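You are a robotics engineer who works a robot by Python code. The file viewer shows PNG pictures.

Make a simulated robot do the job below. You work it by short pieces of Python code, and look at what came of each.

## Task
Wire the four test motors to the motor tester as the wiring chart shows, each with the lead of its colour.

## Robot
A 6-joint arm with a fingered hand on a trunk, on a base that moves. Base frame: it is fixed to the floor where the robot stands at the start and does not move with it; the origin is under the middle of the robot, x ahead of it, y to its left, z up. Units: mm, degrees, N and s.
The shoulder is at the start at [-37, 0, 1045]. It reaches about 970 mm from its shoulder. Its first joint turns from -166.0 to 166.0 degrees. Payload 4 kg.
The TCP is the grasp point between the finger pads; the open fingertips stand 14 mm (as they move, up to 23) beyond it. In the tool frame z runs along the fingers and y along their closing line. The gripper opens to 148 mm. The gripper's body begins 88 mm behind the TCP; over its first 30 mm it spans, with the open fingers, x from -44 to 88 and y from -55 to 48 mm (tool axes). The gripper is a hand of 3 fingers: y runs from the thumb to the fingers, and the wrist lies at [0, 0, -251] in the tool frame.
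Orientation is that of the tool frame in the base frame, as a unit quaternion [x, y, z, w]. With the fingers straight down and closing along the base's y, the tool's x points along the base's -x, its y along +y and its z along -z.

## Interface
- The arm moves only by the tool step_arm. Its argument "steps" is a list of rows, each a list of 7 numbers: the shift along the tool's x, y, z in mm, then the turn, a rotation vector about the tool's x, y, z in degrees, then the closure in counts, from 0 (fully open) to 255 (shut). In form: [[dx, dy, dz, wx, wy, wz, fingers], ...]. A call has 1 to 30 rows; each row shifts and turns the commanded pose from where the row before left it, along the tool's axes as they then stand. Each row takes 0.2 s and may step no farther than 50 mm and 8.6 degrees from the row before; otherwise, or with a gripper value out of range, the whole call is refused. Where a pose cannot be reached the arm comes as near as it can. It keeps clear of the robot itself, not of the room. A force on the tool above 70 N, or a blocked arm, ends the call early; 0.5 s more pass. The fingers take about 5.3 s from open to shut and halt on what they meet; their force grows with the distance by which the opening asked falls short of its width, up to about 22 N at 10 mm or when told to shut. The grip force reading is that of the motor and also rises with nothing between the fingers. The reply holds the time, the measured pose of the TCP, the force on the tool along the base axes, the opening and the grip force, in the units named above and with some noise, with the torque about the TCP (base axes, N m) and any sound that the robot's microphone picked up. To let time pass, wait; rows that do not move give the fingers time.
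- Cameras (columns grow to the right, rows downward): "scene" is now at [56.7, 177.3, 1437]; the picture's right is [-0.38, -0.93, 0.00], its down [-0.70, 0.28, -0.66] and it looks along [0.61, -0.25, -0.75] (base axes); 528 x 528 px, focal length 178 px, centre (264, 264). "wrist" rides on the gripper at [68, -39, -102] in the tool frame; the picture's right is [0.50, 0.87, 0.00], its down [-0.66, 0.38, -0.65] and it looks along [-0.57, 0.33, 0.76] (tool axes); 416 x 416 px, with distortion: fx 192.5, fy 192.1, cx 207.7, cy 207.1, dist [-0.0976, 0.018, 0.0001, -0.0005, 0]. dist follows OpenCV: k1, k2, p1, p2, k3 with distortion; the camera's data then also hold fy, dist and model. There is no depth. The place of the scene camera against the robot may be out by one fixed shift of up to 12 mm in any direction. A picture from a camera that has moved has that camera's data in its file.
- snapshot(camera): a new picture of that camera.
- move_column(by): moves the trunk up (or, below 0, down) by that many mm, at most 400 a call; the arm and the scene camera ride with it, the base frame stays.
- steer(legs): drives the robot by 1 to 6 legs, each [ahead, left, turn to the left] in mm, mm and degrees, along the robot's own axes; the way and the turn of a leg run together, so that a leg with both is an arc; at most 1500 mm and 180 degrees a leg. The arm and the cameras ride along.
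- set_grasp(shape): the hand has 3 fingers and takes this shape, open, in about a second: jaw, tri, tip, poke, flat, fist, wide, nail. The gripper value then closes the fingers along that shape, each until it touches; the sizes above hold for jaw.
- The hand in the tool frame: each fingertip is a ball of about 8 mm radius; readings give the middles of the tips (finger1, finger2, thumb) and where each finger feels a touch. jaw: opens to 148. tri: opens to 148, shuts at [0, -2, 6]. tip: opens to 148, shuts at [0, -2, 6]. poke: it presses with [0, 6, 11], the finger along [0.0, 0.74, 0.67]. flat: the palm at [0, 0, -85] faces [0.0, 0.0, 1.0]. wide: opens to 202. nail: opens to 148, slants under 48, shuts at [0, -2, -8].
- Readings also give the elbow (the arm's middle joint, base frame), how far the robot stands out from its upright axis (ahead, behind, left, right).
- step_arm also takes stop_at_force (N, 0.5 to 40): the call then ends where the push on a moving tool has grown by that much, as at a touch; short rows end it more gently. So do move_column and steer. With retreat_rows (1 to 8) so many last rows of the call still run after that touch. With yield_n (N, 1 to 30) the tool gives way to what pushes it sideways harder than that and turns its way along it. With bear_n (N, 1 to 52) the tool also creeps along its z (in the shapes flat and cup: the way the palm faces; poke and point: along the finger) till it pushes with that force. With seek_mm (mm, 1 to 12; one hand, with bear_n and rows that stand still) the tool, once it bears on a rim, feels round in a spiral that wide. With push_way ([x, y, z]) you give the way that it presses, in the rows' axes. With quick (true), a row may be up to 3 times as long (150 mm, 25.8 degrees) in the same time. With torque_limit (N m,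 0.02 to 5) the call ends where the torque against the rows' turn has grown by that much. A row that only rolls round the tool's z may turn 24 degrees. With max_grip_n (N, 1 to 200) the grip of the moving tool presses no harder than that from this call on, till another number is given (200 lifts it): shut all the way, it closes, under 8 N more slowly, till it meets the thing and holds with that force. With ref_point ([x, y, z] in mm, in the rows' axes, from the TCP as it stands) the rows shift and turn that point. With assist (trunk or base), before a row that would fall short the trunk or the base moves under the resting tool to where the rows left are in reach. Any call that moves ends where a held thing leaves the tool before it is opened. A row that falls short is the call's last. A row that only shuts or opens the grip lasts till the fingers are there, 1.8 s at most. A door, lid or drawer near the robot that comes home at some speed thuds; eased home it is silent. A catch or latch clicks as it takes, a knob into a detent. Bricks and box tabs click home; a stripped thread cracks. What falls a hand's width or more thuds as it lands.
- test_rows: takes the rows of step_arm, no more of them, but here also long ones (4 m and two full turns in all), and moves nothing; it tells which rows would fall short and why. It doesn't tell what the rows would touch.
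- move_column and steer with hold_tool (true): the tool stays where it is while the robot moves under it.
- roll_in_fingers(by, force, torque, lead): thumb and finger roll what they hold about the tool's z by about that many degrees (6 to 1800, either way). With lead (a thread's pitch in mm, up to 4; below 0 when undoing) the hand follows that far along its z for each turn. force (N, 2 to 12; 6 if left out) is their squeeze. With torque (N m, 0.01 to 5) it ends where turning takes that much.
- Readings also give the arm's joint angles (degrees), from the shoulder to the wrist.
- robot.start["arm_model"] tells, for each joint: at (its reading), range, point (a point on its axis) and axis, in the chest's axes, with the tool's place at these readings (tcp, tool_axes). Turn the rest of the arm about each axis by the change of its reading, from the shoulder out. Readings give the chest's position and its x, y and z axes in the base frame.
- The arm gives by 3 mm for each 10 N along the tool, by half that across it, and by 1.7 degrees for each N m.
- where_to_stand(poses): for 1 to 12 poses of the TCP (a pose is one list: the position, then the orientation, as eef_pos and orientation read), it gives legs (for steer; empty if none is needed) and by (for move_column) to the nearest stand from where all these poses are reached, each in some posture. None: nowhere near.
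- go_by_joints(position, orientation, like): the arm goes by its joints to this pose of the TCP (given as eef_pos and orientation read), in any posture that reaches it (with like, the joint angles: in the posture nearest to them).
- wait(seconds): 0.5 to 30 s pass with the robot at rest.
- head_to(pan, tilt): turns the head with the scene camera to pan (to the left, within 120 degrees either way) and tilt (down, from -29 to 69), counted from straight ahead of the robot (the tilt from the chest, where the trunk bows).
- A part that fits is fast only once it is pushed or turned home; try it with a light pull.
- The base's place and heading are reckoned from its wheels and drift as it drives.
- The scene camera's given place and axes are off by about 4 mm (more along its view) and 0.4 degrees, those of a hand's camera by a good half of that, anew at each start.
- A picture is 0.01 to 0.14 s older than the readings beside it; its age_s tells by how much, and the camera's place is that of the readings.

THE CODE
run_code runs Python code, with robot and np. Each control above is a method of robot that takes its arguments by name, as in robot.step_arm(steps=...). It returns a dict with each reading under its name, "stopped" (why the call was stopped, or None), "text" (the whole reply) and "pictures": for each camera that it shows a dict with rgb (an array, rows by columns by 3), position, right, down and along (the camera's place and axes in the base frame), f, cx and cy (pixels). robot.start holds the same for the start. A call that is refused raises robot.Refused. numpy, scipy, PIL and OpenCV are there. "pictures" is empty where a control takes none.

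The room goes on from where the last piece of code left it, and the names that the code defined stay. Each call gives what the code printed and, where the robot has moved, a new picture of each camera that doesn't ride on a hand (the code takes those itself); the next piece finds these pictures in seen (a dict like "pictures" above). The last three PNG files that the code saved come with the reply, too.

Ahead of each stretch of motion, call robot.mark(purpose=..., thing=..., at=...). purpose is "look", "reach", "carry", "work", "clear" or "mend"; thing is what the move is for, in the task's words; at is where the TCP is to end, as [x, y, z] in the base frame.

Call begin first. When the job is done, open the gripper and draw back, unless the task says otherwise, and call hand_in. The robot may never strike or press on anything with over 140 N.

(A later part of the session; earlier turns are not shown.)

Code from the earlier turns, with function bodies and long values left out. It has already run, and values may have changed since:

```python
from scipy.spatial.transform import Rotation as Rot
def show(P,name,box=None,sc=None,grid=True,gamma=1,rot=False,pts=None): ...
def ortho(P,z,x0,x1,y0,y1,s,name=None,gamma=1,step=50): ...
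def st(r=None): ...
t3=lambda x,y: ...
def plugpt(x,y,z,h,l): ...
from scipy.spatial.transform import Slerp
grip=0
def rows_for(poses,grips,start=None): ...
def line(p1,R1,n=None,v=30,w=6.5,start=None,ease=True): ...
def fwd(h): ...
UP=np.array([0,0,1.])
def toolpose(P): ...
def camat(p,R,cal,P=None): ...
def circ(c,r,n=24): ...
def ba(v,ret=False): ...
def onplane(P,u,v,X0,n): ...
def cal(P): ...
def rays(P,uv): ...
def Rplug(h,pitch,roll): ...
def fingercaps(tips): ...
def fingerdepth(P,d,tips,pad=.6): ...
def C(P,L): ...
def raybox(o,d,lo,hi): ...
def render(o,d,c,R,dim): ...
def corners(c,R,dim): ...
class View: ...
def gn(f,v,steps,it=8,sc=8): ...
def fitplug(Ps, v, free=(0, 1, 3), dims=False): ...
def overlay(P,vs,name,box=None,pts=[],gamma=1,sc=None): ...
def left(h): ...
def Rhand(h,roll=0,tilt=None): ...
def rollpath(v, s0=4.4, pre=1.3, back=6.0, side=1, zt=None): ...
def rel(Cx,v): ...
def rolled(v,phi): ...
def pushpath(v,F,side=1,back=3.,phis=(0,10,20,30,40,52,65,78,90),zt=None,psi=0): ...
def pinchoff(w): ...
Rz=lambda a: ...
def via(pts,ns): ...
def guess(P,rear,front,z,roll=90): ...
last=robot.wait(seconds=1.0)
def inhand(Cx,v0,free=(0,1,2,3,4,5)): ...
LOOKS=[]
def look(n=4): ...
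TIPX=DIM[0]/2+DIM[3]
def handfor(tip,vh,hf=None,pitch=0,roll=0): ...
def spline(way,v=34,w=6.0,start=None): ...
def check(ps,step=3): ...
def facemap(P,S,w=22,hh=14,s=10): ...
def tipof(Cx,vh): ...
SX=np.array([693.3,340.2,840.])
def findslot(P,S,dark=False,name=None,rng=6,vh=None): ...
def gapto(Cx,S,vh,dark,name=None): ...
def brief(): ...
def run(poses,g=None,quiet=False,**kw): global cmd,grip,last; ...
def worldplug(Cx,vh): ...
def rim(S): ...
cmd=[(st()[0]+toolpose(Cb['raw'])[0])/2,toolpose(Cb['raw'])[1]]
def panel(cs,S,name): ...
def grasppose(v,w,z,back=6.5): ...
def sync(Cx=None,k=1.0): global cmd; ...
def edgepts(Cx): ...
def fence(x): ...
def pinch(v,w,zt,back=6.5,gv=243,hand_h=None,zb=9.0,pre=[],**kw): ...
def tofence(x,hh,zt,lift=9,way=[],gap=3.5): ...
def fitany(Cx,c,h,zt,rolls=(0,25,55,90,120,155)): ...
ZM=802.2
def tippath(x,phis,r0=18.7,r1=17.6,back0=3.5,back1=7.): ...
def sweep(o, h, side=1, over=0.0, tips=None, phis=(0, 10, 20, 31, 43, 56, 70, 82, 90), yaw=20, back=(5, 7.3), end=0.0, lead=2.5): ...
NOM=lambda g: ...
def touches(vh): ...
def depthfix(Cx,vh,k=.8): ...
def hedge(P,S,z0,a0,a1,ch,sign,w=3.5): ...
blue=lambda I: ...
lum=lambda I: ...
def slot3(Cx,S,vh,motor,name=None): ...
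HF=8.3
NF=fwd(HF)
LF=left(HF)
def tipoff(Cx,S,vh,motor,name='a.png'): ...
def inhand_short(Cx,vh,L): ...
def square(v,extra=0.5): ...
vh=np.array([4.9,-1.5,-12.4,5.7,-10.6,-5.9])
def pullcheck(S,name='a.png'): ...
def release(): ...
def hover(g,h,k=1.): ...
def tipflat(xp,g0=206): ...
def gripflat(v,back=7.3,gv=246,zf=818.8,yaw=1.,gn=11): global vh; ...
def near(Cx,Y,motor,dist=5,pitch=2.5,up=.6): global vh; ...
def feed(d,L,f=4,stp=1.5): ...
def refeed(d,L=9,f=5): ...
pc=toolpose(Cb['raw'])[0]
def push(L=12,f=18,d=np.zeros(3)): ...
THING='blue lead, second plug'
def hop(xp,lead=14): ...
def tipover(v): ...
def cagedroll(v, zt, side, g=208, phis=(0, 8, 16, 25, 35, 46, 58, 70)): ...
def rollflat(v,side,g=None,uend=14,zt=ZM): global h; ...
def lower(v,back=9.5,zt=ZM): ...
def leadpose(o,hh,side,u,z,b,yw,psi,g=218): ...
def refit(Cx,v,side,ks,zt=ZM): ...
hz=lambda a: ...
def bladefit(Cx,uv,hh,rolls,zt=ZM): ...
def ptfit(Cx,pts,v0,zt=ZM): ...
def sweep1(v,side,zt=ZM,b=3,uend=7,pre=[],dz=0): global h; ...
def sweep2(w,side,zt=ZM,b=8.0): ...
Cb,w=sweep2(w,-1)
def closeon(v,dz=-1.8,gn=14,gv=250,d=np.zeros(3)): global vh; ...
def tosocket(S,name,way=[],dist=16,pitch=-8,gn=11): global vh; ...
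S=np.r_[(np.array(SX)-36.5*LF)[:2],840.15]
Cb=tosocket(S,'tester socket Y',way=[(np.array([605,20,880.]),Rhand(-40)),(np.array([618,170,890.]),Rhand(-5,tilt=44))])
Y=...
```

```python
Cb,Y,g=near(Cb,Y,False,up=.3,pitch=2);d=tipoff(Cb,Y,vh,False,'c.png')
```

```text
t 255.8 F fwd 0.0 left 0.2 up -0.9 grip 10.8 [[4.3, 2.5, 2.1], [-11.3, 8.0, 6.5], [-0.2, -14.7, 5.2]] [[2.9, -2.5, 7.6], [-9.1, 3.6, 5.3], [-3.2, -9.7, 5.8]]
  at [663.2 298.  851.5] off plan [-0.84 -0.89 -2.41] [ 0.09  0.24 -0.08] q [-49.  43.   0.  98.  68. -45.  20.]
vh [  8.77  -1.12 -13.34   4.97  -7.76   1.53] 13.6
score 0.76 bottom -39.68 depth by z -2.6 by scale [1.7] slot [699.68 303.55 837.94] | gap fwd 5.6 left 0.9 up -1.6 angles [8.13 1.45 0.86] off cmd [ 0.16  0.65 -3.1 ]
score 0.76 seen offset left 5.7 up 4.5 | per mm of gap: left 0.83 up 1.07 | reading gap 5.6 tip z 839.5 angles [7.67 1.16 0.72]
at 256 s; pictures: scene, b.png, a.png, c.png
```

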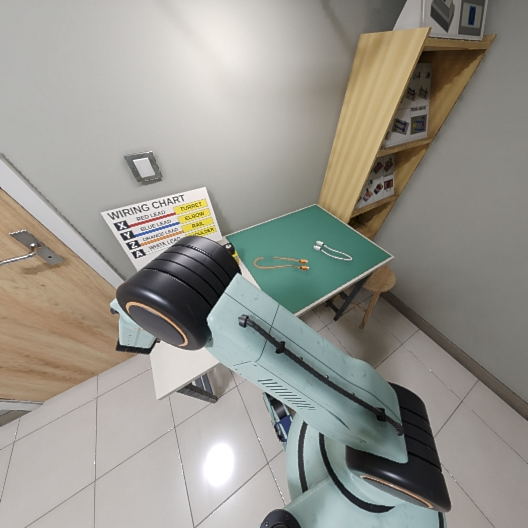

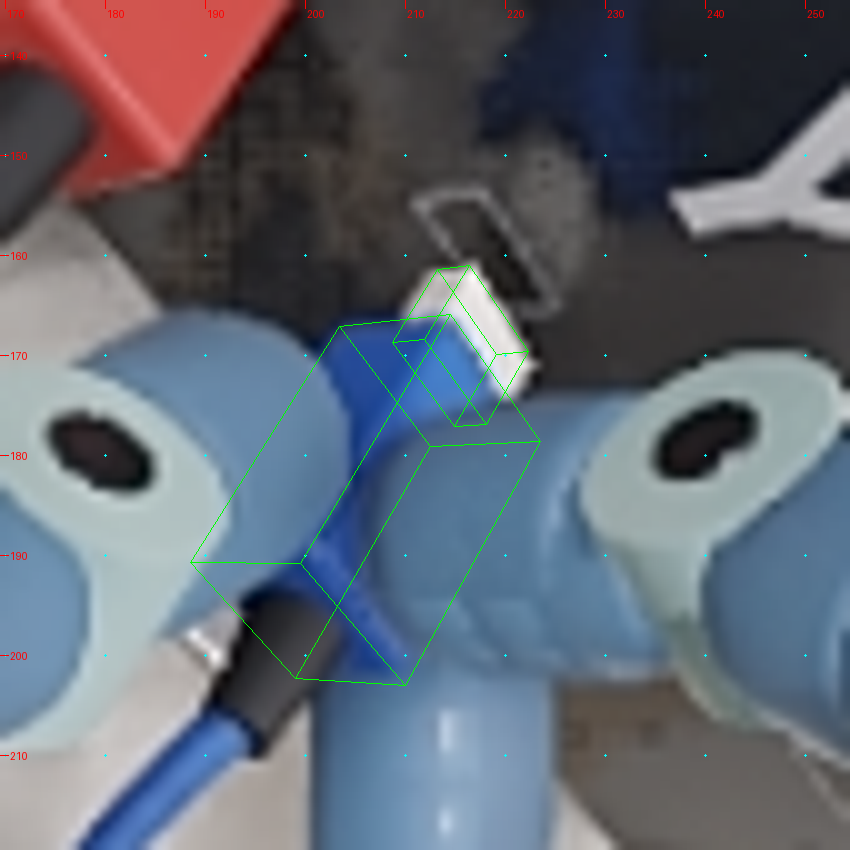

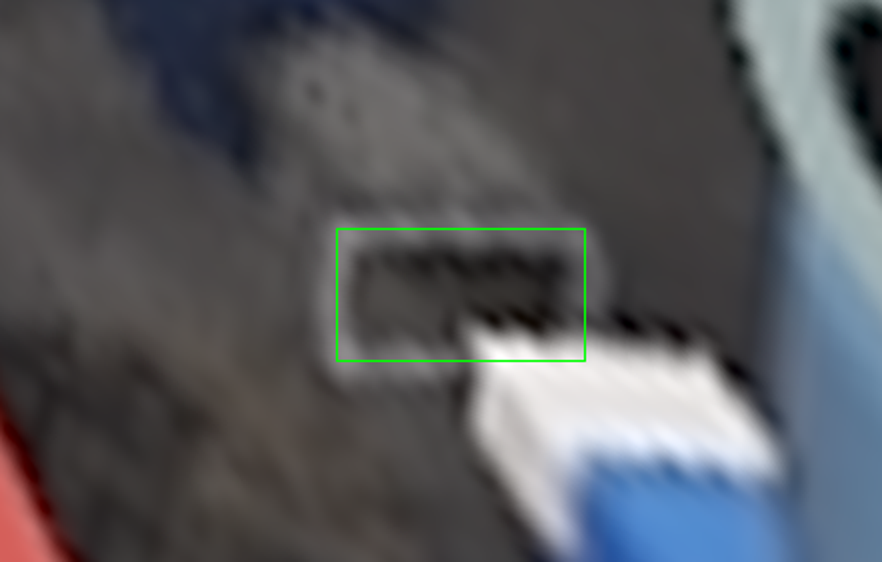

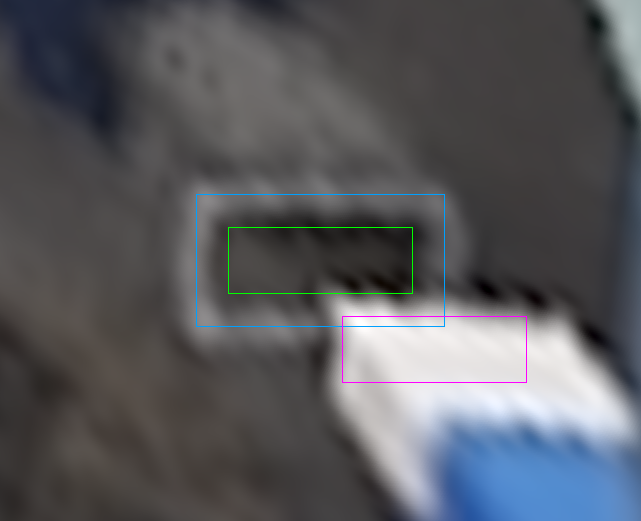

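```python
def feed(d,L,f=5,stp=1.5,roll=0):
    global pc
    p0,R=cmd[0].copy(),cmd[1];n=int(np.ceil(L/stp));pc=(toolpose(LOOKS[-1]['raw'])[0]+st()[0])/2
    t=p0+(R@Rhand(0).T)@(vh[:3]+Rplug(*vh[3:6])@[TIPX,0,0]);A=Rot.from_rotvec(NF*roll,degrees=True).as_matrix();p1=t+A@(p0-t)
    run([(p1+d*min(1,(i+1)/1.5)+NF*L*(i+1)/n,A@R) for i in range(n)],stop_at_force=f)
feed(2.0*LF-.6*UP,11,roll=-4)
Cb=look();d=tipoff(Cb,Y,vh,False);show(Cb,'b.png',(170,135,255,220),10,gamma=.8);dd=(toolpose(Cb['raw'])[0]+st()[0])/2-pc;print('moved',dd@NF,dd@LF,dd[2])
```

```text
t 257.9 F fwd -0.9 left 0.1 up -0.2 grip 11.1 [[4.2, 2.2, 2.3], [-10.2, 8.4, 4.8], [-0.4, -14.1, 5.7]] [[2.1, -2.1, 7.6], [-9.2, 4.0, 5.1], [-3.4, -10.2, 5.5]]
   >> stopped in row 8: the force on the tool changed by as much as was asked; the commanded pose now lies on the row's line, as far along as the tool got
  at [669.  302.9 853.2] off plan [-5.53 -0.32  0.06] [-0.11  0.17  0.14] q [-49.  44.   0.  95.  72. -47.  13.]
score 0.56 seen offset left -1.0 up -1.2 | per mm of gap: left 0.92 up 1.03 | reading gap -1.3 tip z 838.2 angles [ 5.86 -2.06 -1.23]
moved 6.883763558507026 4.071498896143356 0.7365117350640276
at 258 s; pictures: scene, a.png, b.png
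```

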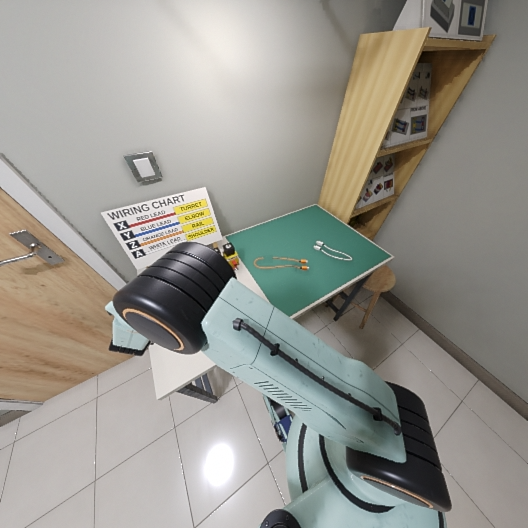

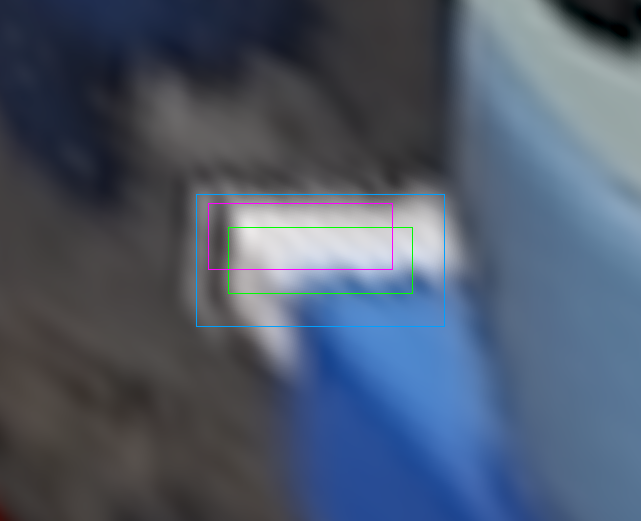

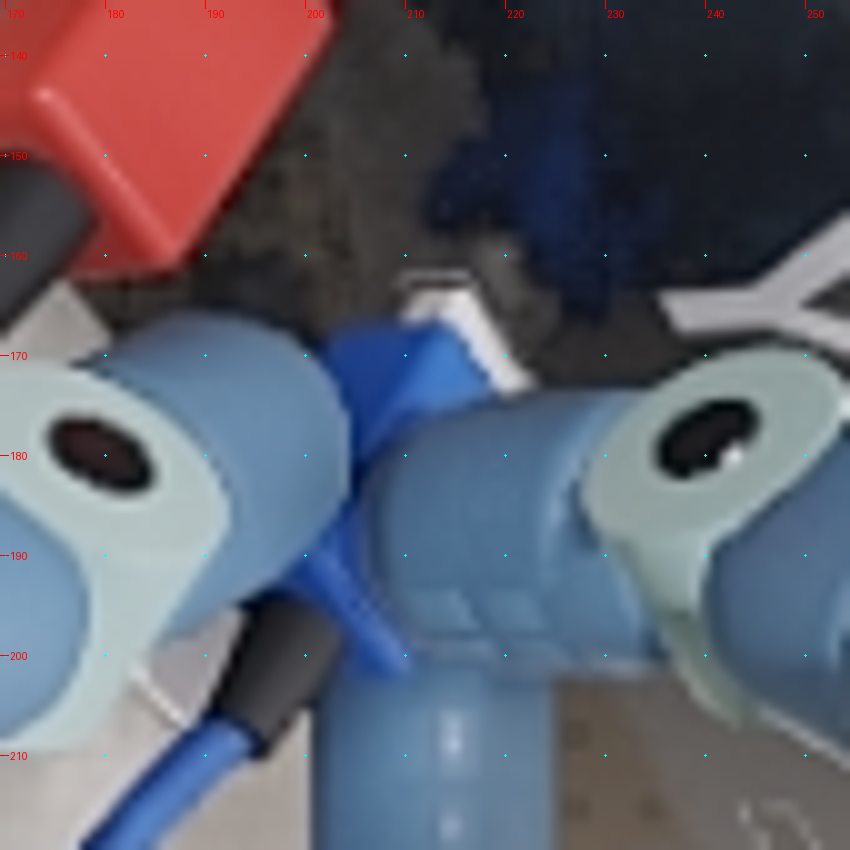

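```python
def push(L=12,f=18,d=np.zeros(3),gn=19,stp=2):
    p0,R=cmd[0].copy(),cmd[1];n=int(np.ceil(L/stp))
    run([(p0+d*min(1,(i+1.5)/n)+NF*L*(i+1)/n,R) for i in range(n)],255,stop_at_force=f,max_grip_n=gn)
    Cx=look();show(Cx,'b.png',(170,135,255,220),10,gamma=.8);panel([LOOKS[-2],Cx],Y,'a.png');dd=(toolpose(Cx['raw'])[0]+st()[0])/2-pc;print('moved %.1f %.1f %.1f'%(dd@NF,dd@LF,dd[2]));return Cx
Cb=push(9,18,d=1.0*UP)
```

```text
t 259.2 F fwd -13.1 left 1.8 up 2.9 grip 18.9 [[5.4, 2.2, 2.1], [-10.2, 8.4, 4.8], [-0.4, -14.1, 5.7]] [[3.3, -3.0, 9.8], [-8.5, 3.5, 4.8], [-1.9, -10.3, 5.5]]
  at [673.5 303.6 855.1] off plan [-4.41 -0.6   0.9 ] [-0.17  0.27 -0.06] q [-49.  44.   0.  94.  73. -46.  12.]
moved 10.2 4.0 2.5
at 259 s; pictures: scene, b.png, a.png
```

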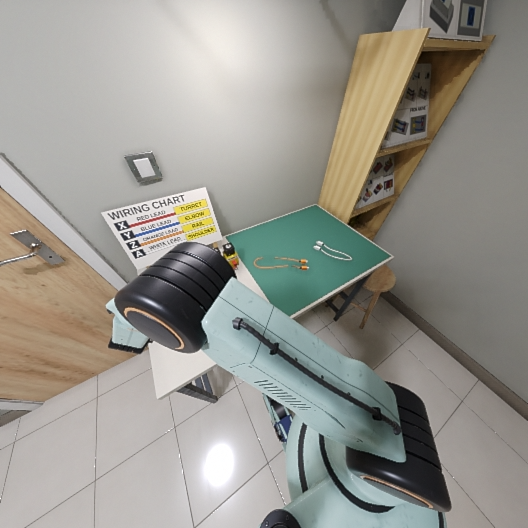

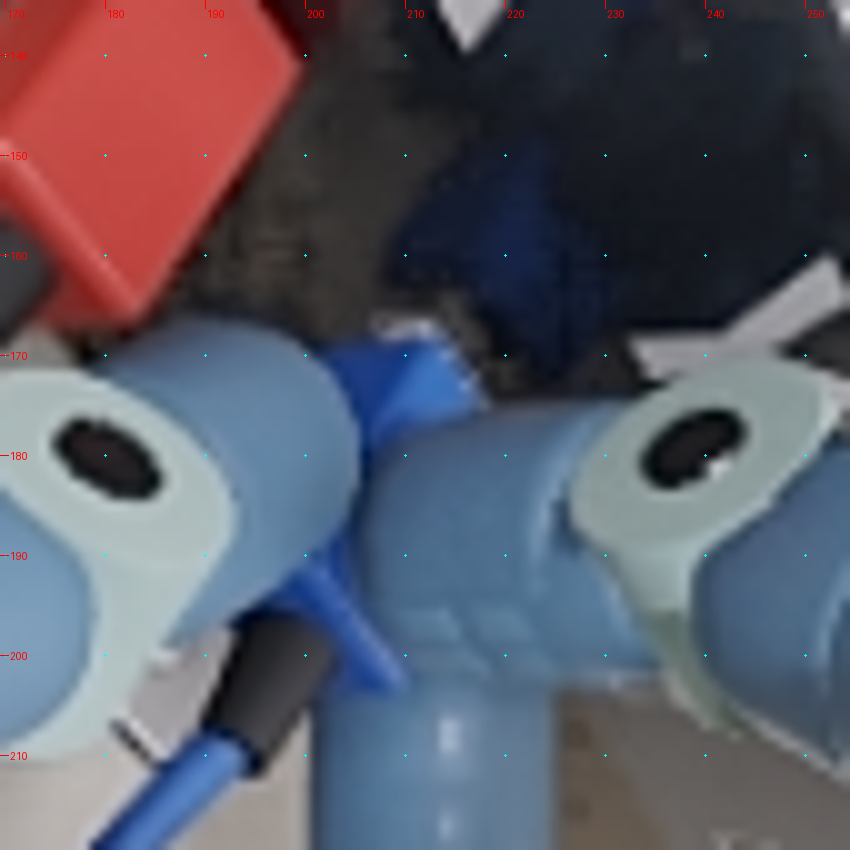

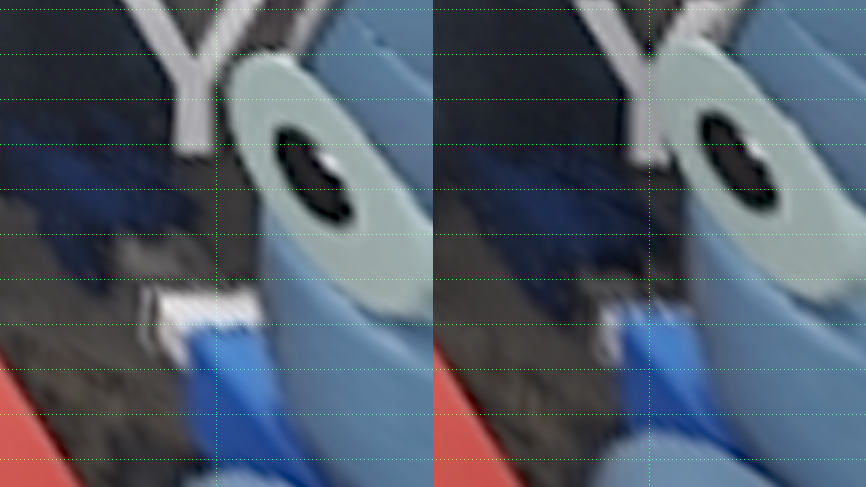

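```python
Cb=push(7,10,d=.5*UP+.7*LF)
```

```text
t 260.6 F fwd -16.2 left -1.5 up 2.6 grip 19.0 [[3.0, 1.2, 0.8], [-13.2, 6.9, 4.6], [0.4, -13.5, 5.0]] [[2.0, -3.8, 8.9], [-10.8, 3.6, 5.0], [-2.0, -9.1, 5.2]]
   >> heard: snap
  at [677.6 304.7 854.4] off plan [-7.13 -1.2  -0.3 ] [-0.35  0.35 -0.03] q [-49.  45.   0.  93.  73. -46.  10.]
moved 14.9 4.6 2.3
at 261 s; pictures: scene, b.png, a.png
```

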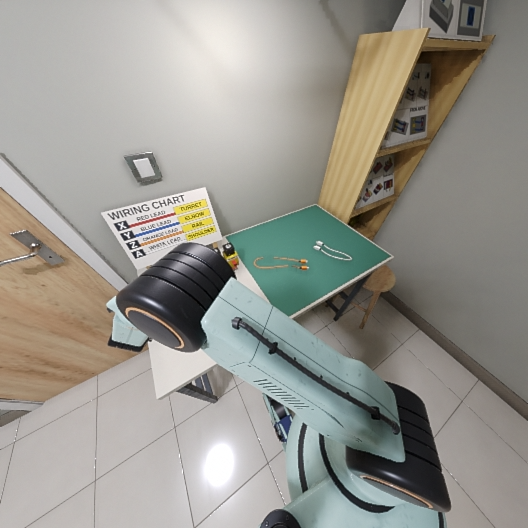

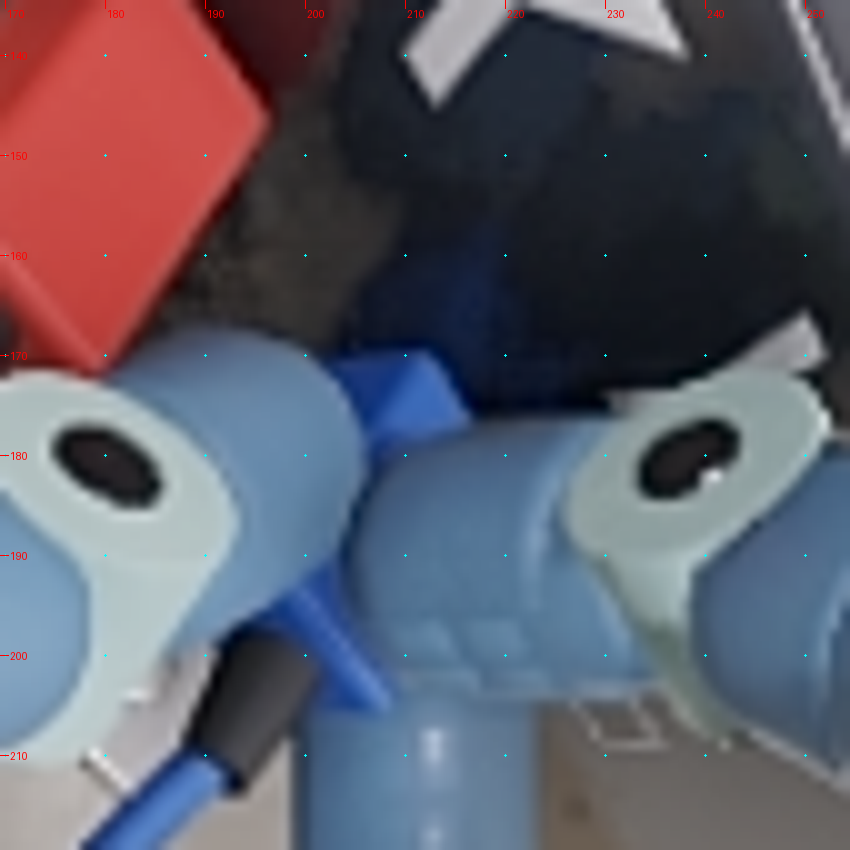

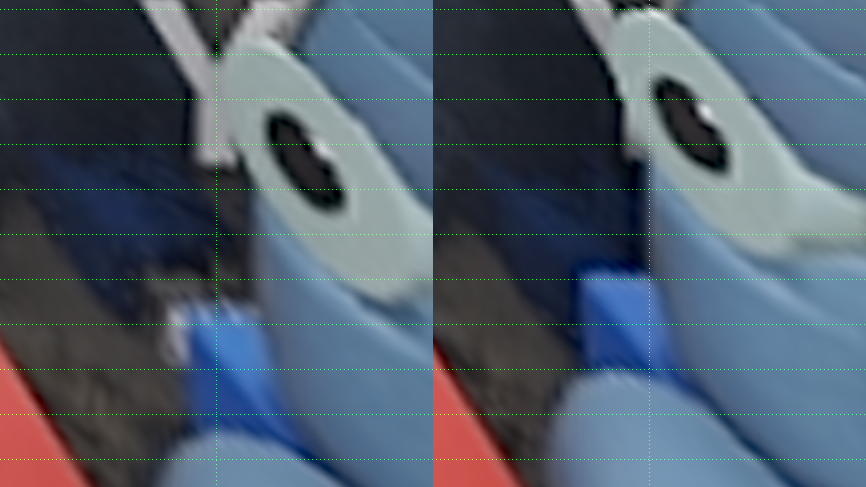

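```python
def snap(cam,n=6):
    rs=[robot.snapshot(camera=cam) for i in range(n)];ps=[r['pictures'][cam] for r in rs]
    for r in rs:
        for l in r['text'].split('\n'):
            if 'heard' in l: print('   (snapshot)',l)
    P=dict(ps[-1]);P['rgb']=np.mean([p['rgb'].astype(float) for p in ps],0)
    for k in('position','right','down','along'):P[k]=np.mean([p[k] for p in ps],0)
    return P
def pullcheck(S,name='a.png'):
    F=np.array(last['force']);p0,R=cmd[0].copy(),cmd[1];d=-(-F@NF+3.0)/1.62*NF+F[2]/4*UP+(F@LF)/3*LF
    run([(p0+.45*d,R),(p0+.85*d,R)]+[(p0+d,R)]*3)
    Cx=look();panel([LOOKS[-2],Cx],S,name);return np.array(last['mean force'])@NF
print('pull',pullcheck(Y))
byt=lambda t:min(LOOKS,key=lambda c:abs(c['L']['time_s']-t))
ortho(byt(244.5),809,560,800,-380,-80,3,'b.png');ortho(byt(225.7),809,520,820,-560,-260,3,'c.png')
```

```text
t 262.1 F fwd 2.8 left 0.4 up 0.2 grip 19.3 [[2.6, 1.9, 1.0], [-11.0, 9.4, 5.1], [0.4, -13.5, 5.0]] [[0.9, -2.1, 8.9], [-9.3, 5.0, 4.9], [-2.4, -9.3, 6.1]]
  at [676.  302.9 853.1] off plan [ 2.91 -0.81 -2.25] [-0.09 -0.04 -0.06] q [-49.  45.   0.  94.  72. -46.  12.]
pull 2.771744761535646
at 262 s; pictures: scene, a.png, b.png, c.png
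```

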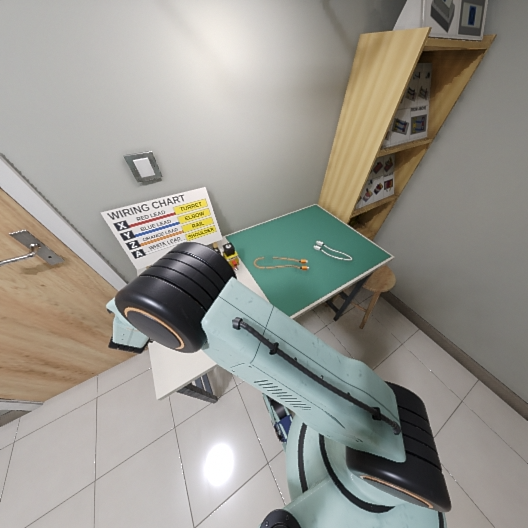

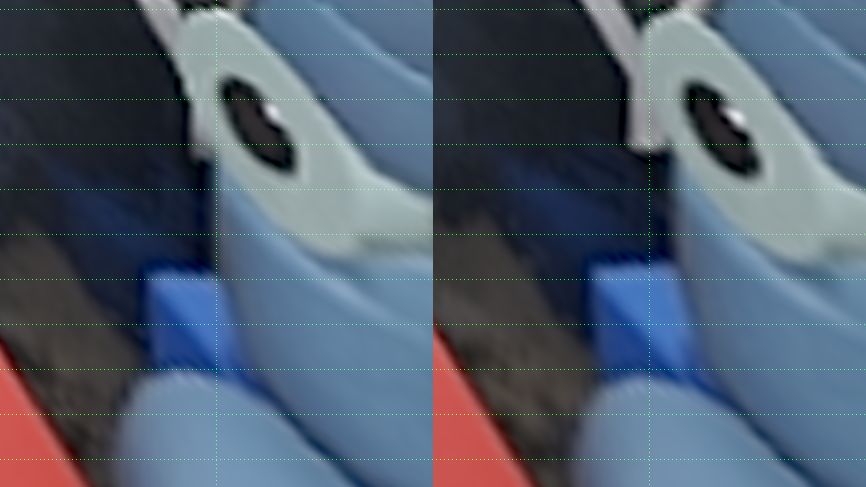

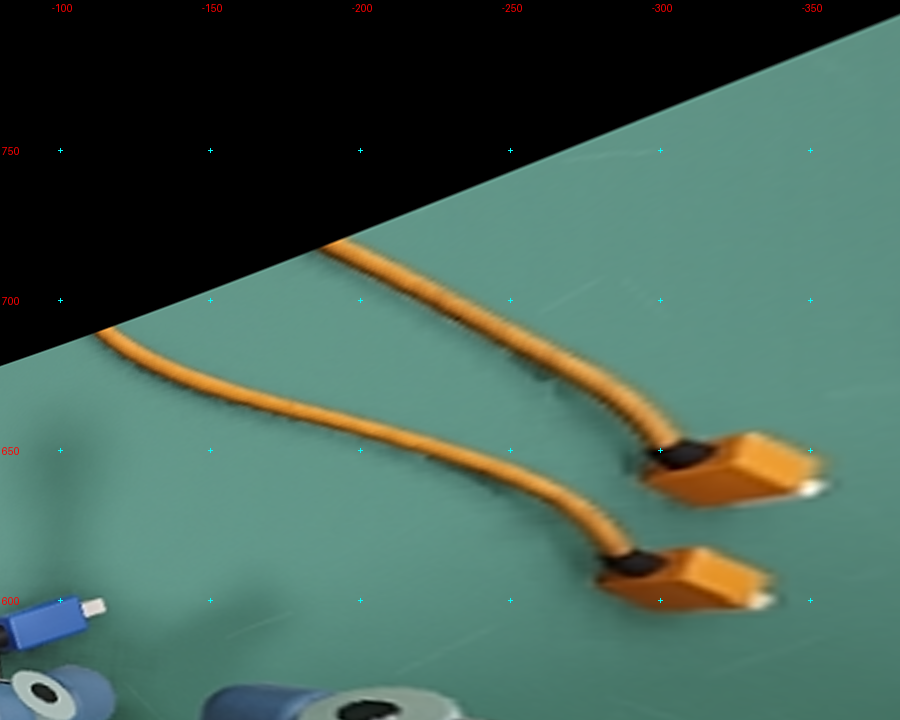

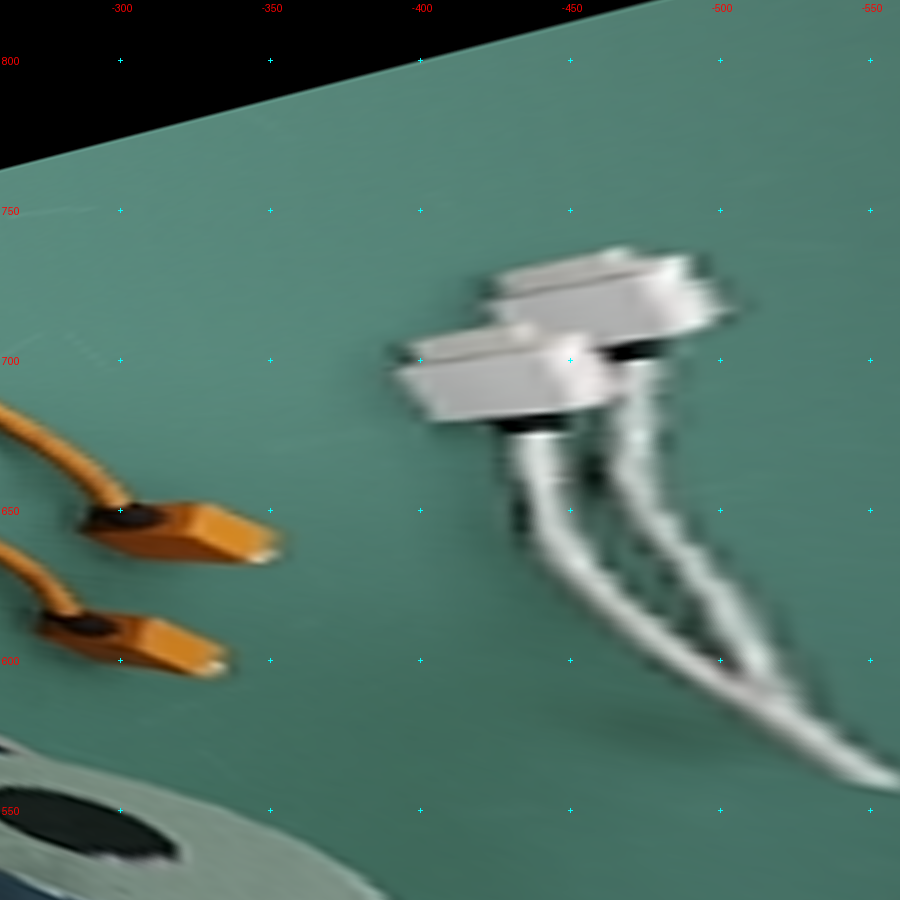

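```python
Vs=[byt(t) for t in (160.2,166.5,221.2,225.7,241.2,244.5,247.2)]
o1=np.array([641,-325,808.95,-115,0,90.]);o2=np.array([604,-309,808.95,-115,0,90.])
for o in (o1,o2):
    r=[fitplug([c],o) for c in Vs];print(np.round([list(a[0][[0,1,3]])+[a[1]] for a in r],1))
    o[:]=np.median([a[0] for a in r],0)
print(o1,o2)
overlay(Vs[-1],[o1,o2],'a.png')
Sc=snap('scene',4);ortho(Sc,806,480,800,-640,-60,2,'b.png')
```

```text
[[ 632.8 -310.  -142.4   18.6]
 [ 630.  -306.7 -152.3   18.8]
 [ 642.4 -315.6 -112.6    9.1]
 [ 642.4 -315.4 -111.9    9.6]
 [ 643.5 -314.  -112.6    8.9]
 [ 642.5 -320.7 -112.8    9.9]
 [ 640.3 -313.5 -112.2    9.7]]
[[ 607.8 -302.6 -107.8   10. ]
 [ 605.6 -303.7 -112.3    8.5]
 [ 606.7 -300.2 -112.1    8.6]
 [ 606.7 -299.7 -111.1    8.6]
 [ 609.2 -297.4 -121.1   10.5]
 [ 606.3 -304.6 -112.9    8.6]
 [ 604.8 -297.7 -112.2    9.2]]
[ 642.39 -314.03  808.95 -112.64    0.     90.  ] [ 606.66 -300.24  808.95 -112.21    0.     90.  ]
at 262 s; pictures: a.png, b.png
```

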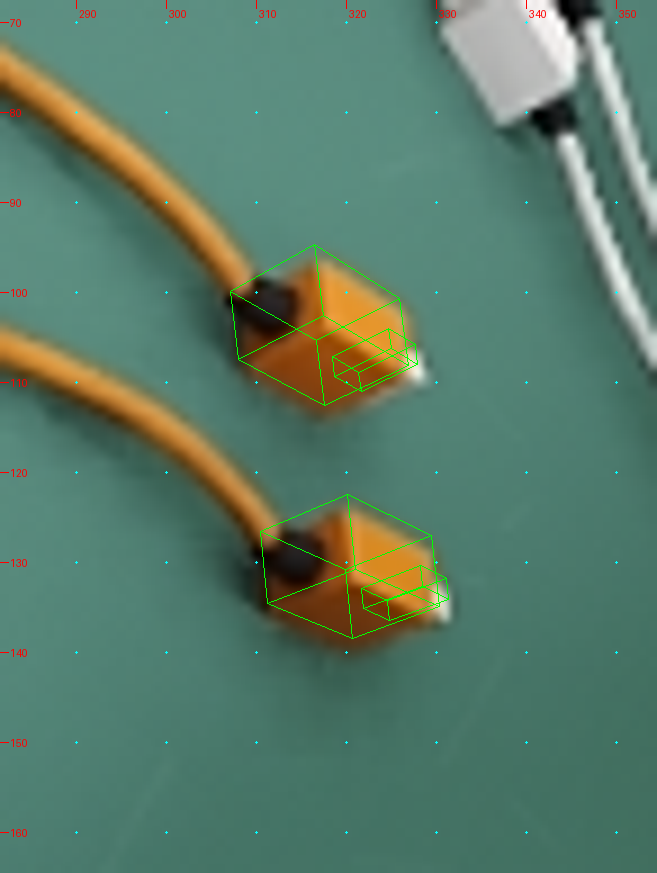

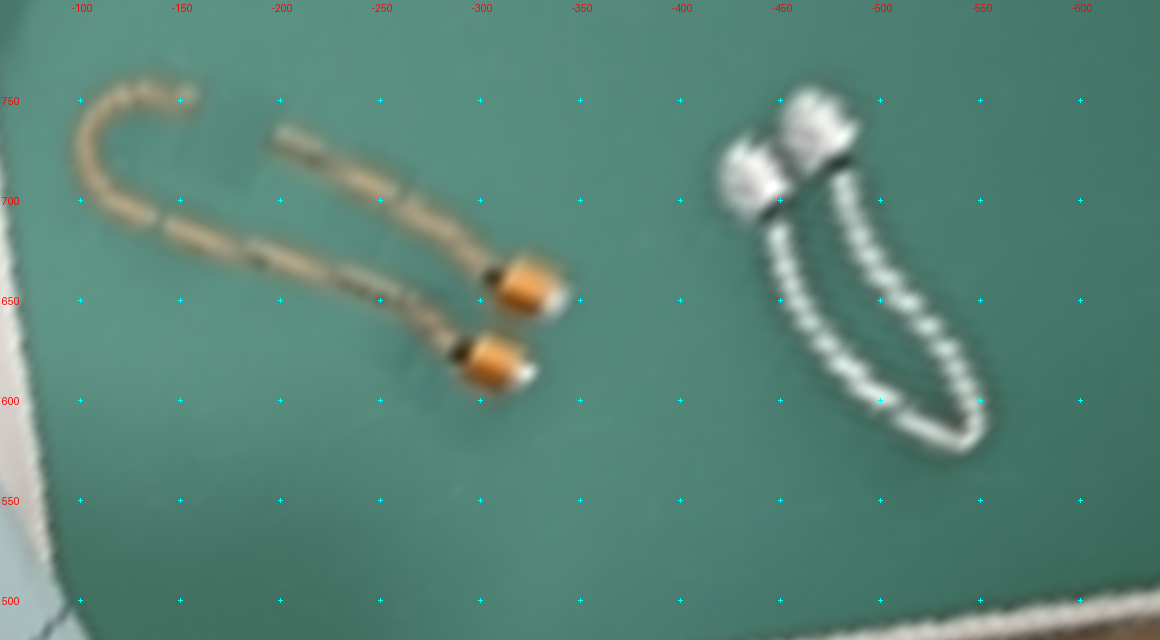

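```python
release()
Cr=look();sync();panel([LOOKS[-2],Cr],Y,'c.png')
g,R=grasppose(o1,11.2,ZM+9,back=5)
THING='orange lead, first plug';robot.mark(purpose='reach',thing=THING,at=g.tolist())
ps=spline([(cmd[0]-35*NF+25*UP-15*LF,Rhand(0,tilt=43)),(np.array([605,50,915.]),Rhand(-42)),(np.array([640,-230,875.]),Rhand(-98)),(hover(g,o1[3]),R)],v=40,w=7)
assert check(ps);h=o1[3];run(ps,208,max_grip_n=200)
Cb=look();sync();o1,e=fitplug([Cb],o1);print(o1,e);overlay(Cb,[o1],'a.png');show(Cb,'b.png')
```

```text
t 263.1 F fwd 1.4 left -0.5 up 0.3 grip 0.0 [[7.5, 4.4, 1.4], [-15.5, 10.0, 4.6], [-0.3, -18.0, 4.3]] [None, None, [3.2, -35.4, -7.7]]
  at [674.8 305.9 853.4] off plan [ 1.71  2.19 -1.95] [-0.24  0.24  0.07] q [-49.  44.   0.  94.  73. -46.  12.]
sync [ 2.35 -1.5  -1.53] [-0.2   0.05 -0.01]
n 22 min [-50.  24.  73.  77. -76.  -6.   0.] max [  2.  48. 113. 134. -38.  18.   0.] maxstep [ 4.  4.  6. 11.  4.  9.  0.]
t 268.8 F fwd 0.6 left 0.2 up 1.1 grip 0.2 [[18.6, 10.0, 4.6], [-19.1, 10.6, 6.5], [0.2, -22.1, 6.0]] None
  at [ 655.5 -305.9  848.8] off plan [-2.12  0.17  3.75] [-0.27  0.14 -0.27] q [  2.  47.   0.  73. 134. -76.  13.]
sync [-1.97  0.75  2.86] [-0.1   0.17 -0.33]
[ 642.76 -322.4   808.95 -114.59    0.     90.  ] 8.2
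at 269 s; pictures: scene, c.png, a.png, b.png
```

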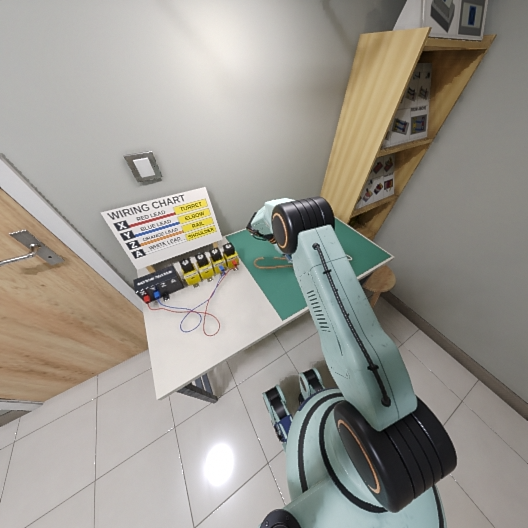

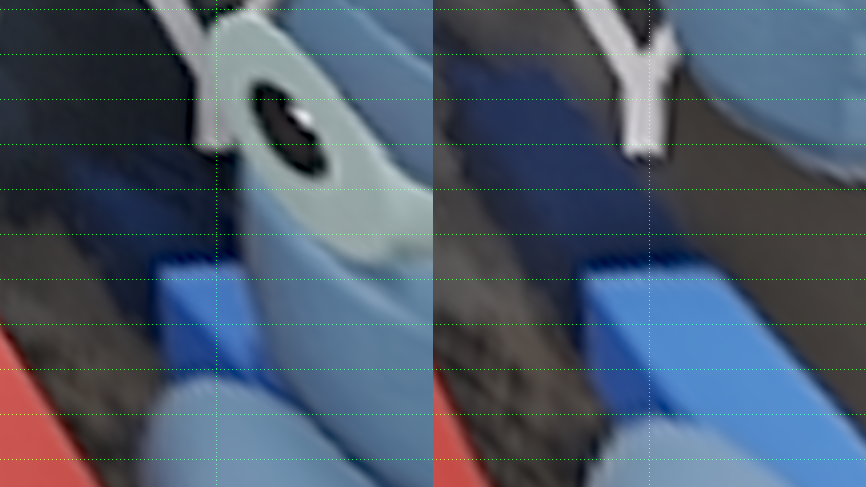

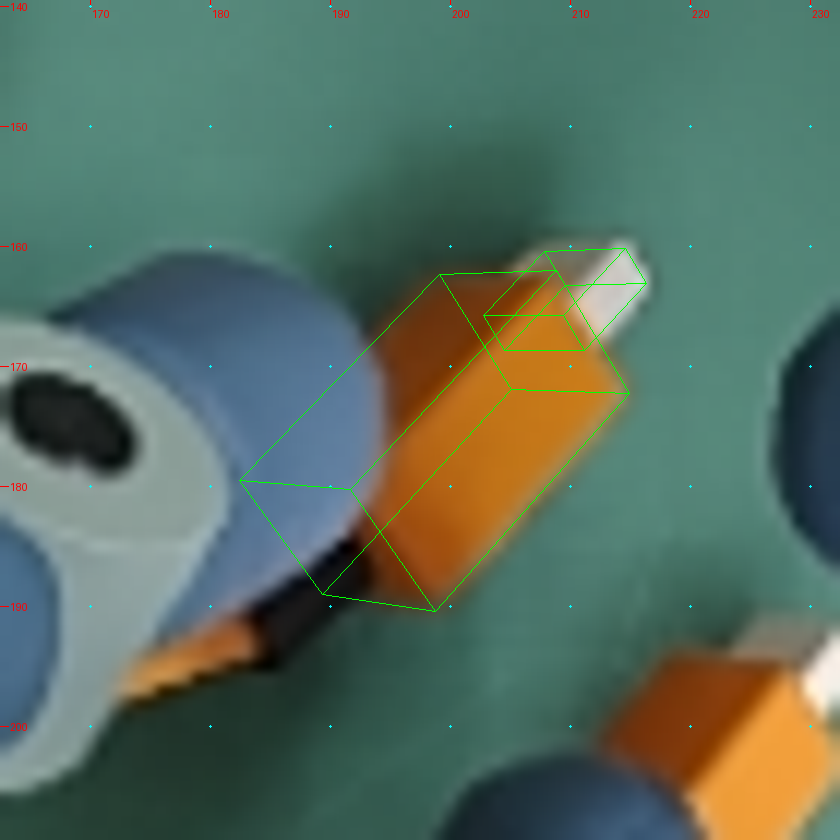

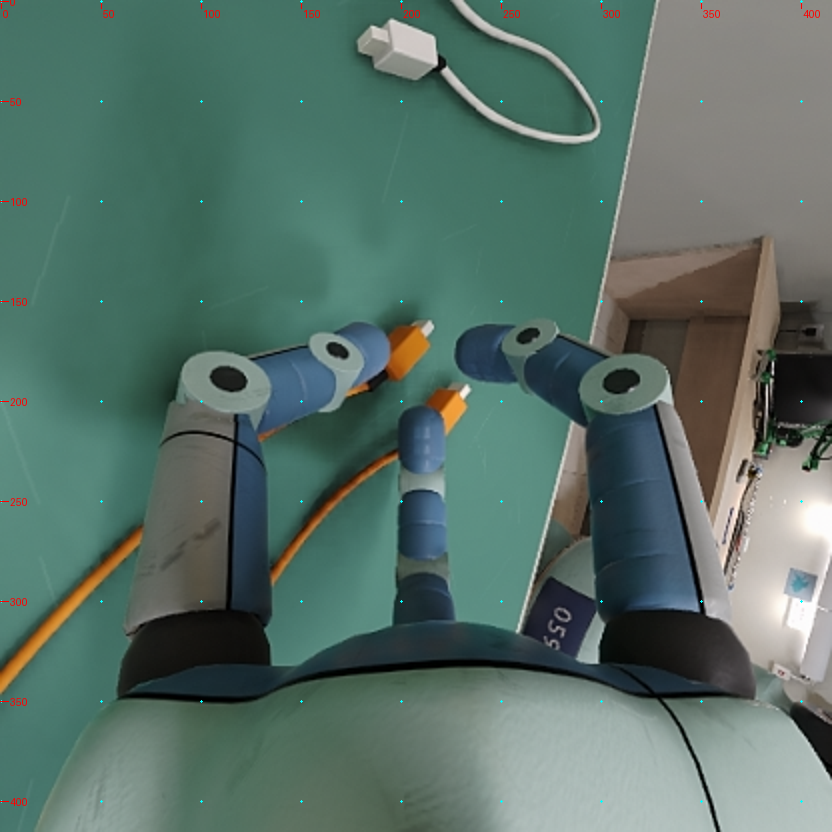

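```python
def aside(v,d,dh,side,zt=ZM):
    global grip
    R=Rhand(v[3]);g=np.r_[v[:2],zt+9.6]-5*fwd(v[3])-R@pinchoff(11.2)
    ps=spline([(g+12*UP,R),(g+2*UP,R)],v=14,w=5);n=len(ps);ps+=[(g+1*UP,R),(g,R),(g,R)]
    run(ps,[216]*n+[243]*3,max_grip_n=7)
    tp=last['touch']
    if not(tp and tp[1] and tp[2]): print('no pinch');return look(),v
    w=v.copy();w[:3]+=d;w[3]+=dh;R2=Rhand(w[3]);g2=np.r_[w[:2],zt+9.8]-5*fwd(w[3])-R2@pinchoff(11.2)
    robot.mark(purpose='carry',thing=THING+' (aside, to have room to tip it flat)',at=g2.tolist())
    Rm=Slerp([0,1],Rot.from_matrix([R,R2]))([.15,.85]).as_matrix()
    ps=spline([(g+.15*(g2-g)+4*UP,Rm[0]),(g+.85*(g2-g)+4*UP,Rm[1]),(g2,R2)],v=20);assert check(ps);run(ps,quiet=True)
    run([(g2,R2)],208,max_grip_n=200,quiet=True)
    o=np.r_[w[:2],zt]-side*5.6*left(w[3]);s=leadpose(o,w[3]-.25*dh,side,-26.5,26,3,20,0)
    robot.mark(purpose='work',thing=THING+' (tip it flat)',at=s[0].tolist())
    ps=spline([(g2+19*UP,R2),s],v=16,w=6);assert check(ps);run(ps,[208]*3+[218]*(len(ps)-3))
    Cx=look();sync();w=fitany(Cx,w,w[3],zt,(90,0));overlay(Cx,[w],'a.png',gamma=.7);rel(Cx,w);show(Cx,'b.png');return Cx,w
o2,e=fitplug([Cb],np.r_[o1[:3]-38*left(o1[3]),o1[3],0,90]);print(o2,e,(o1[:3]-o2[:3])@left(o1[3]))
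Cb,v=aside(o1,45*left(-108),16,-1)
```

```text
[ 606.86 -306.17  808.95 -114.15    0.     90.  ] 4.4 39.40757206042662
t 270.6 F fwd -0.4 left 0.6 up 0.8 grip 5.8 [[6.2, 3.2, 1.3], [-10.7, 7.8, 4.9], [0.3, -13.3, 5.6]] [[1.7, 6.8, 10.5], [-8.3, 3.2, 4.3], [-3.4, -7.9, 4.8]]
  at [ 644.7 -318.6  821.1] off plan [ 0.19 -0.02 -0.55] [-0.18  0.21 -0.13] q [  3.  50.   0.  74. 134. -74.  15.]
n 5 min [  3.  48.  74. 126. -73.   9.   0.] max [  3.  49.  76. 134. -64.  15.   0.] maxstep [0. 0. 1. 3. 4. 3. 0.]
n 6 min [  3.  37.  77. 109. -65.   7.   0.] max [  4.  47.  99. 126. -50.  15.   0.] maxstep [0. 3. 8. 5. 5. 3. 0.]
t 275.1 F fwd -0.4 left -0.6 up 0.0 grip 0.0 [[16.3, 9.8, 5.8], [-16.1, 9.6, 5.8], [0.8, -17.6, 5.8]] None
  at [ 652.6 -333.   840.5] off plan [ 2.56 -0.6   1.39] [-0.45  0.28  0.27] q [  4.  37.   0.  99. 109. -50.  14.]
sync [ 1.86 -0.26  1.24] [-0.36  0.38  0.24]
[(90, 8.1), (-7, 12.4)]
[ 681.93 -338.1   808.97  -95.43    0.     90.38] 8.1
f1 fwd 13.8 left -27.5 up 50.5
f2 fwd -0.8 left -47.5 up 29.6
th fwd -7.4 left -16.2 up 30.2
at 275 s; pictures: scene, a.png, b.png
```

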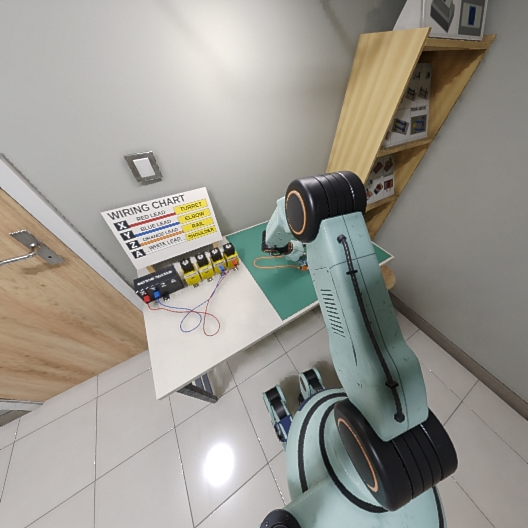

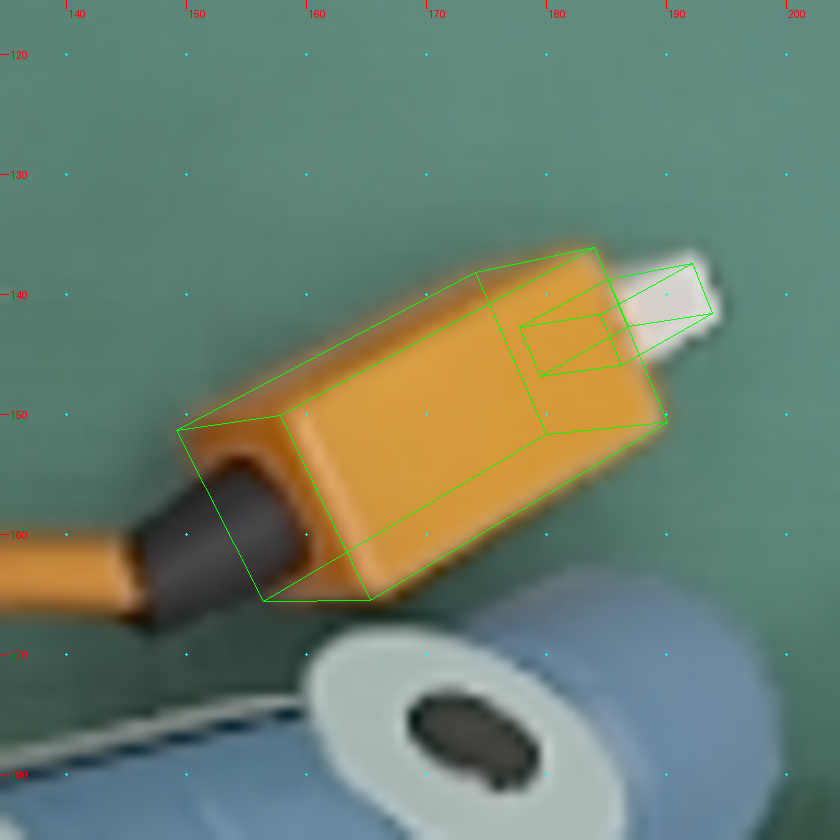

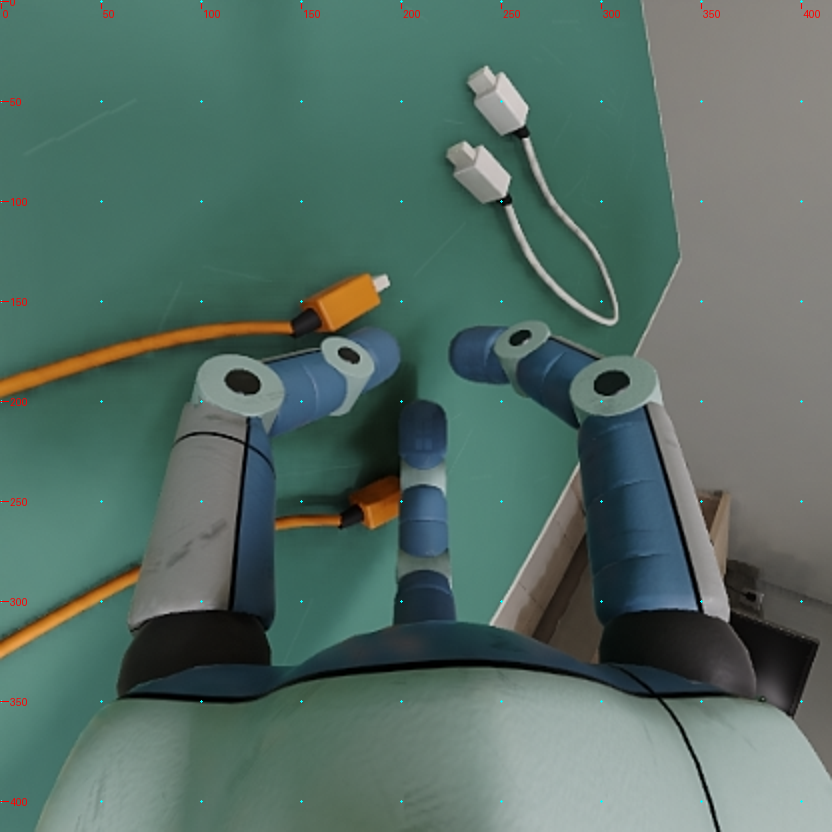

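```python
def bladeuv(Cx,box):
    im=Cx['rgb'][box[1]:box[3],box[0]:box[2]];m=np.clip(im.min(2)-.75*im.min(2).max(),0,None)*(im[...,0]>=im[...,1]-3)*(im[...,0]-im[...,2]<40)
    yy,xx=np.mgrid[box[1]:box[3],box[0]:box[2]];return (xx*m).sum()/m.sum(),(yy*m).sum()/m.sum()
def refit(Cx,v,side,ks=None,zt=ZM):
    box=(184,145,215,182) if side==-1 else (200,180,232,215)
    show(Cx,'b.png',(145,130,235,220) if side==-1 else (160,160,250,250),10,gamma=.8)
    uv=bladeuv(Cx,box);print('blade',uv)
    if not np.isfinite(uv[0]): return v
    w=bladefit(Cx,uv,v[3]+5,(0,25,50) if side==-1 else (180,155,130));overlay(Cx,[w],'a.png',gamma=.7);rel(Cx,w);return w
Cb,w=sweep1(v,-1,dz=-1.0)
```

```text
n 12 min [  4.  35. 100.  90. -48.  15.   0.] max [  5.  39. 105. 107. -43.  43.   0.] maxstep [1. 1. 3. 6. 3. 5. 0.]
t 277.9 F fwd 0.1 left 0.2 up 1.3 grip 0.2 [[16.3, 9.8, 5.8], [-16.2, 8.9, 6.1], [0.0, -18.1, 4.6]] [None, [-38.4, 15.5, -3.0], [-5.0, -20.6, 13.6]]
  at [ 675.1 -337.6  827.1] off plan [-1.04  1.08 -1.11] [-0.24 -0.05  0.28] q [  4.  39.   0. 101.  95. -48.  42.]
blade (np.float64(194.76731927710844), np.float64(150.29743975903614))
[(-93, 37, 6.1), (-93, 37, 6.1), (-93, 37, 6.2), (-93, 37, 6.2), (-93, 38, 6.2), (-93, 38, 6.2)]
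[ 702.23 -342.7   810.72  -92.97    0.     36.92] 6.2
f1 fwd 14.4 left -28.8 up 36.9
f2 fwd -2.6 left -39.0 up 11.1
th fwd -6.5 left -9.5 up 21.5
at 278 s; pictures: scene, b.png, a.png
```

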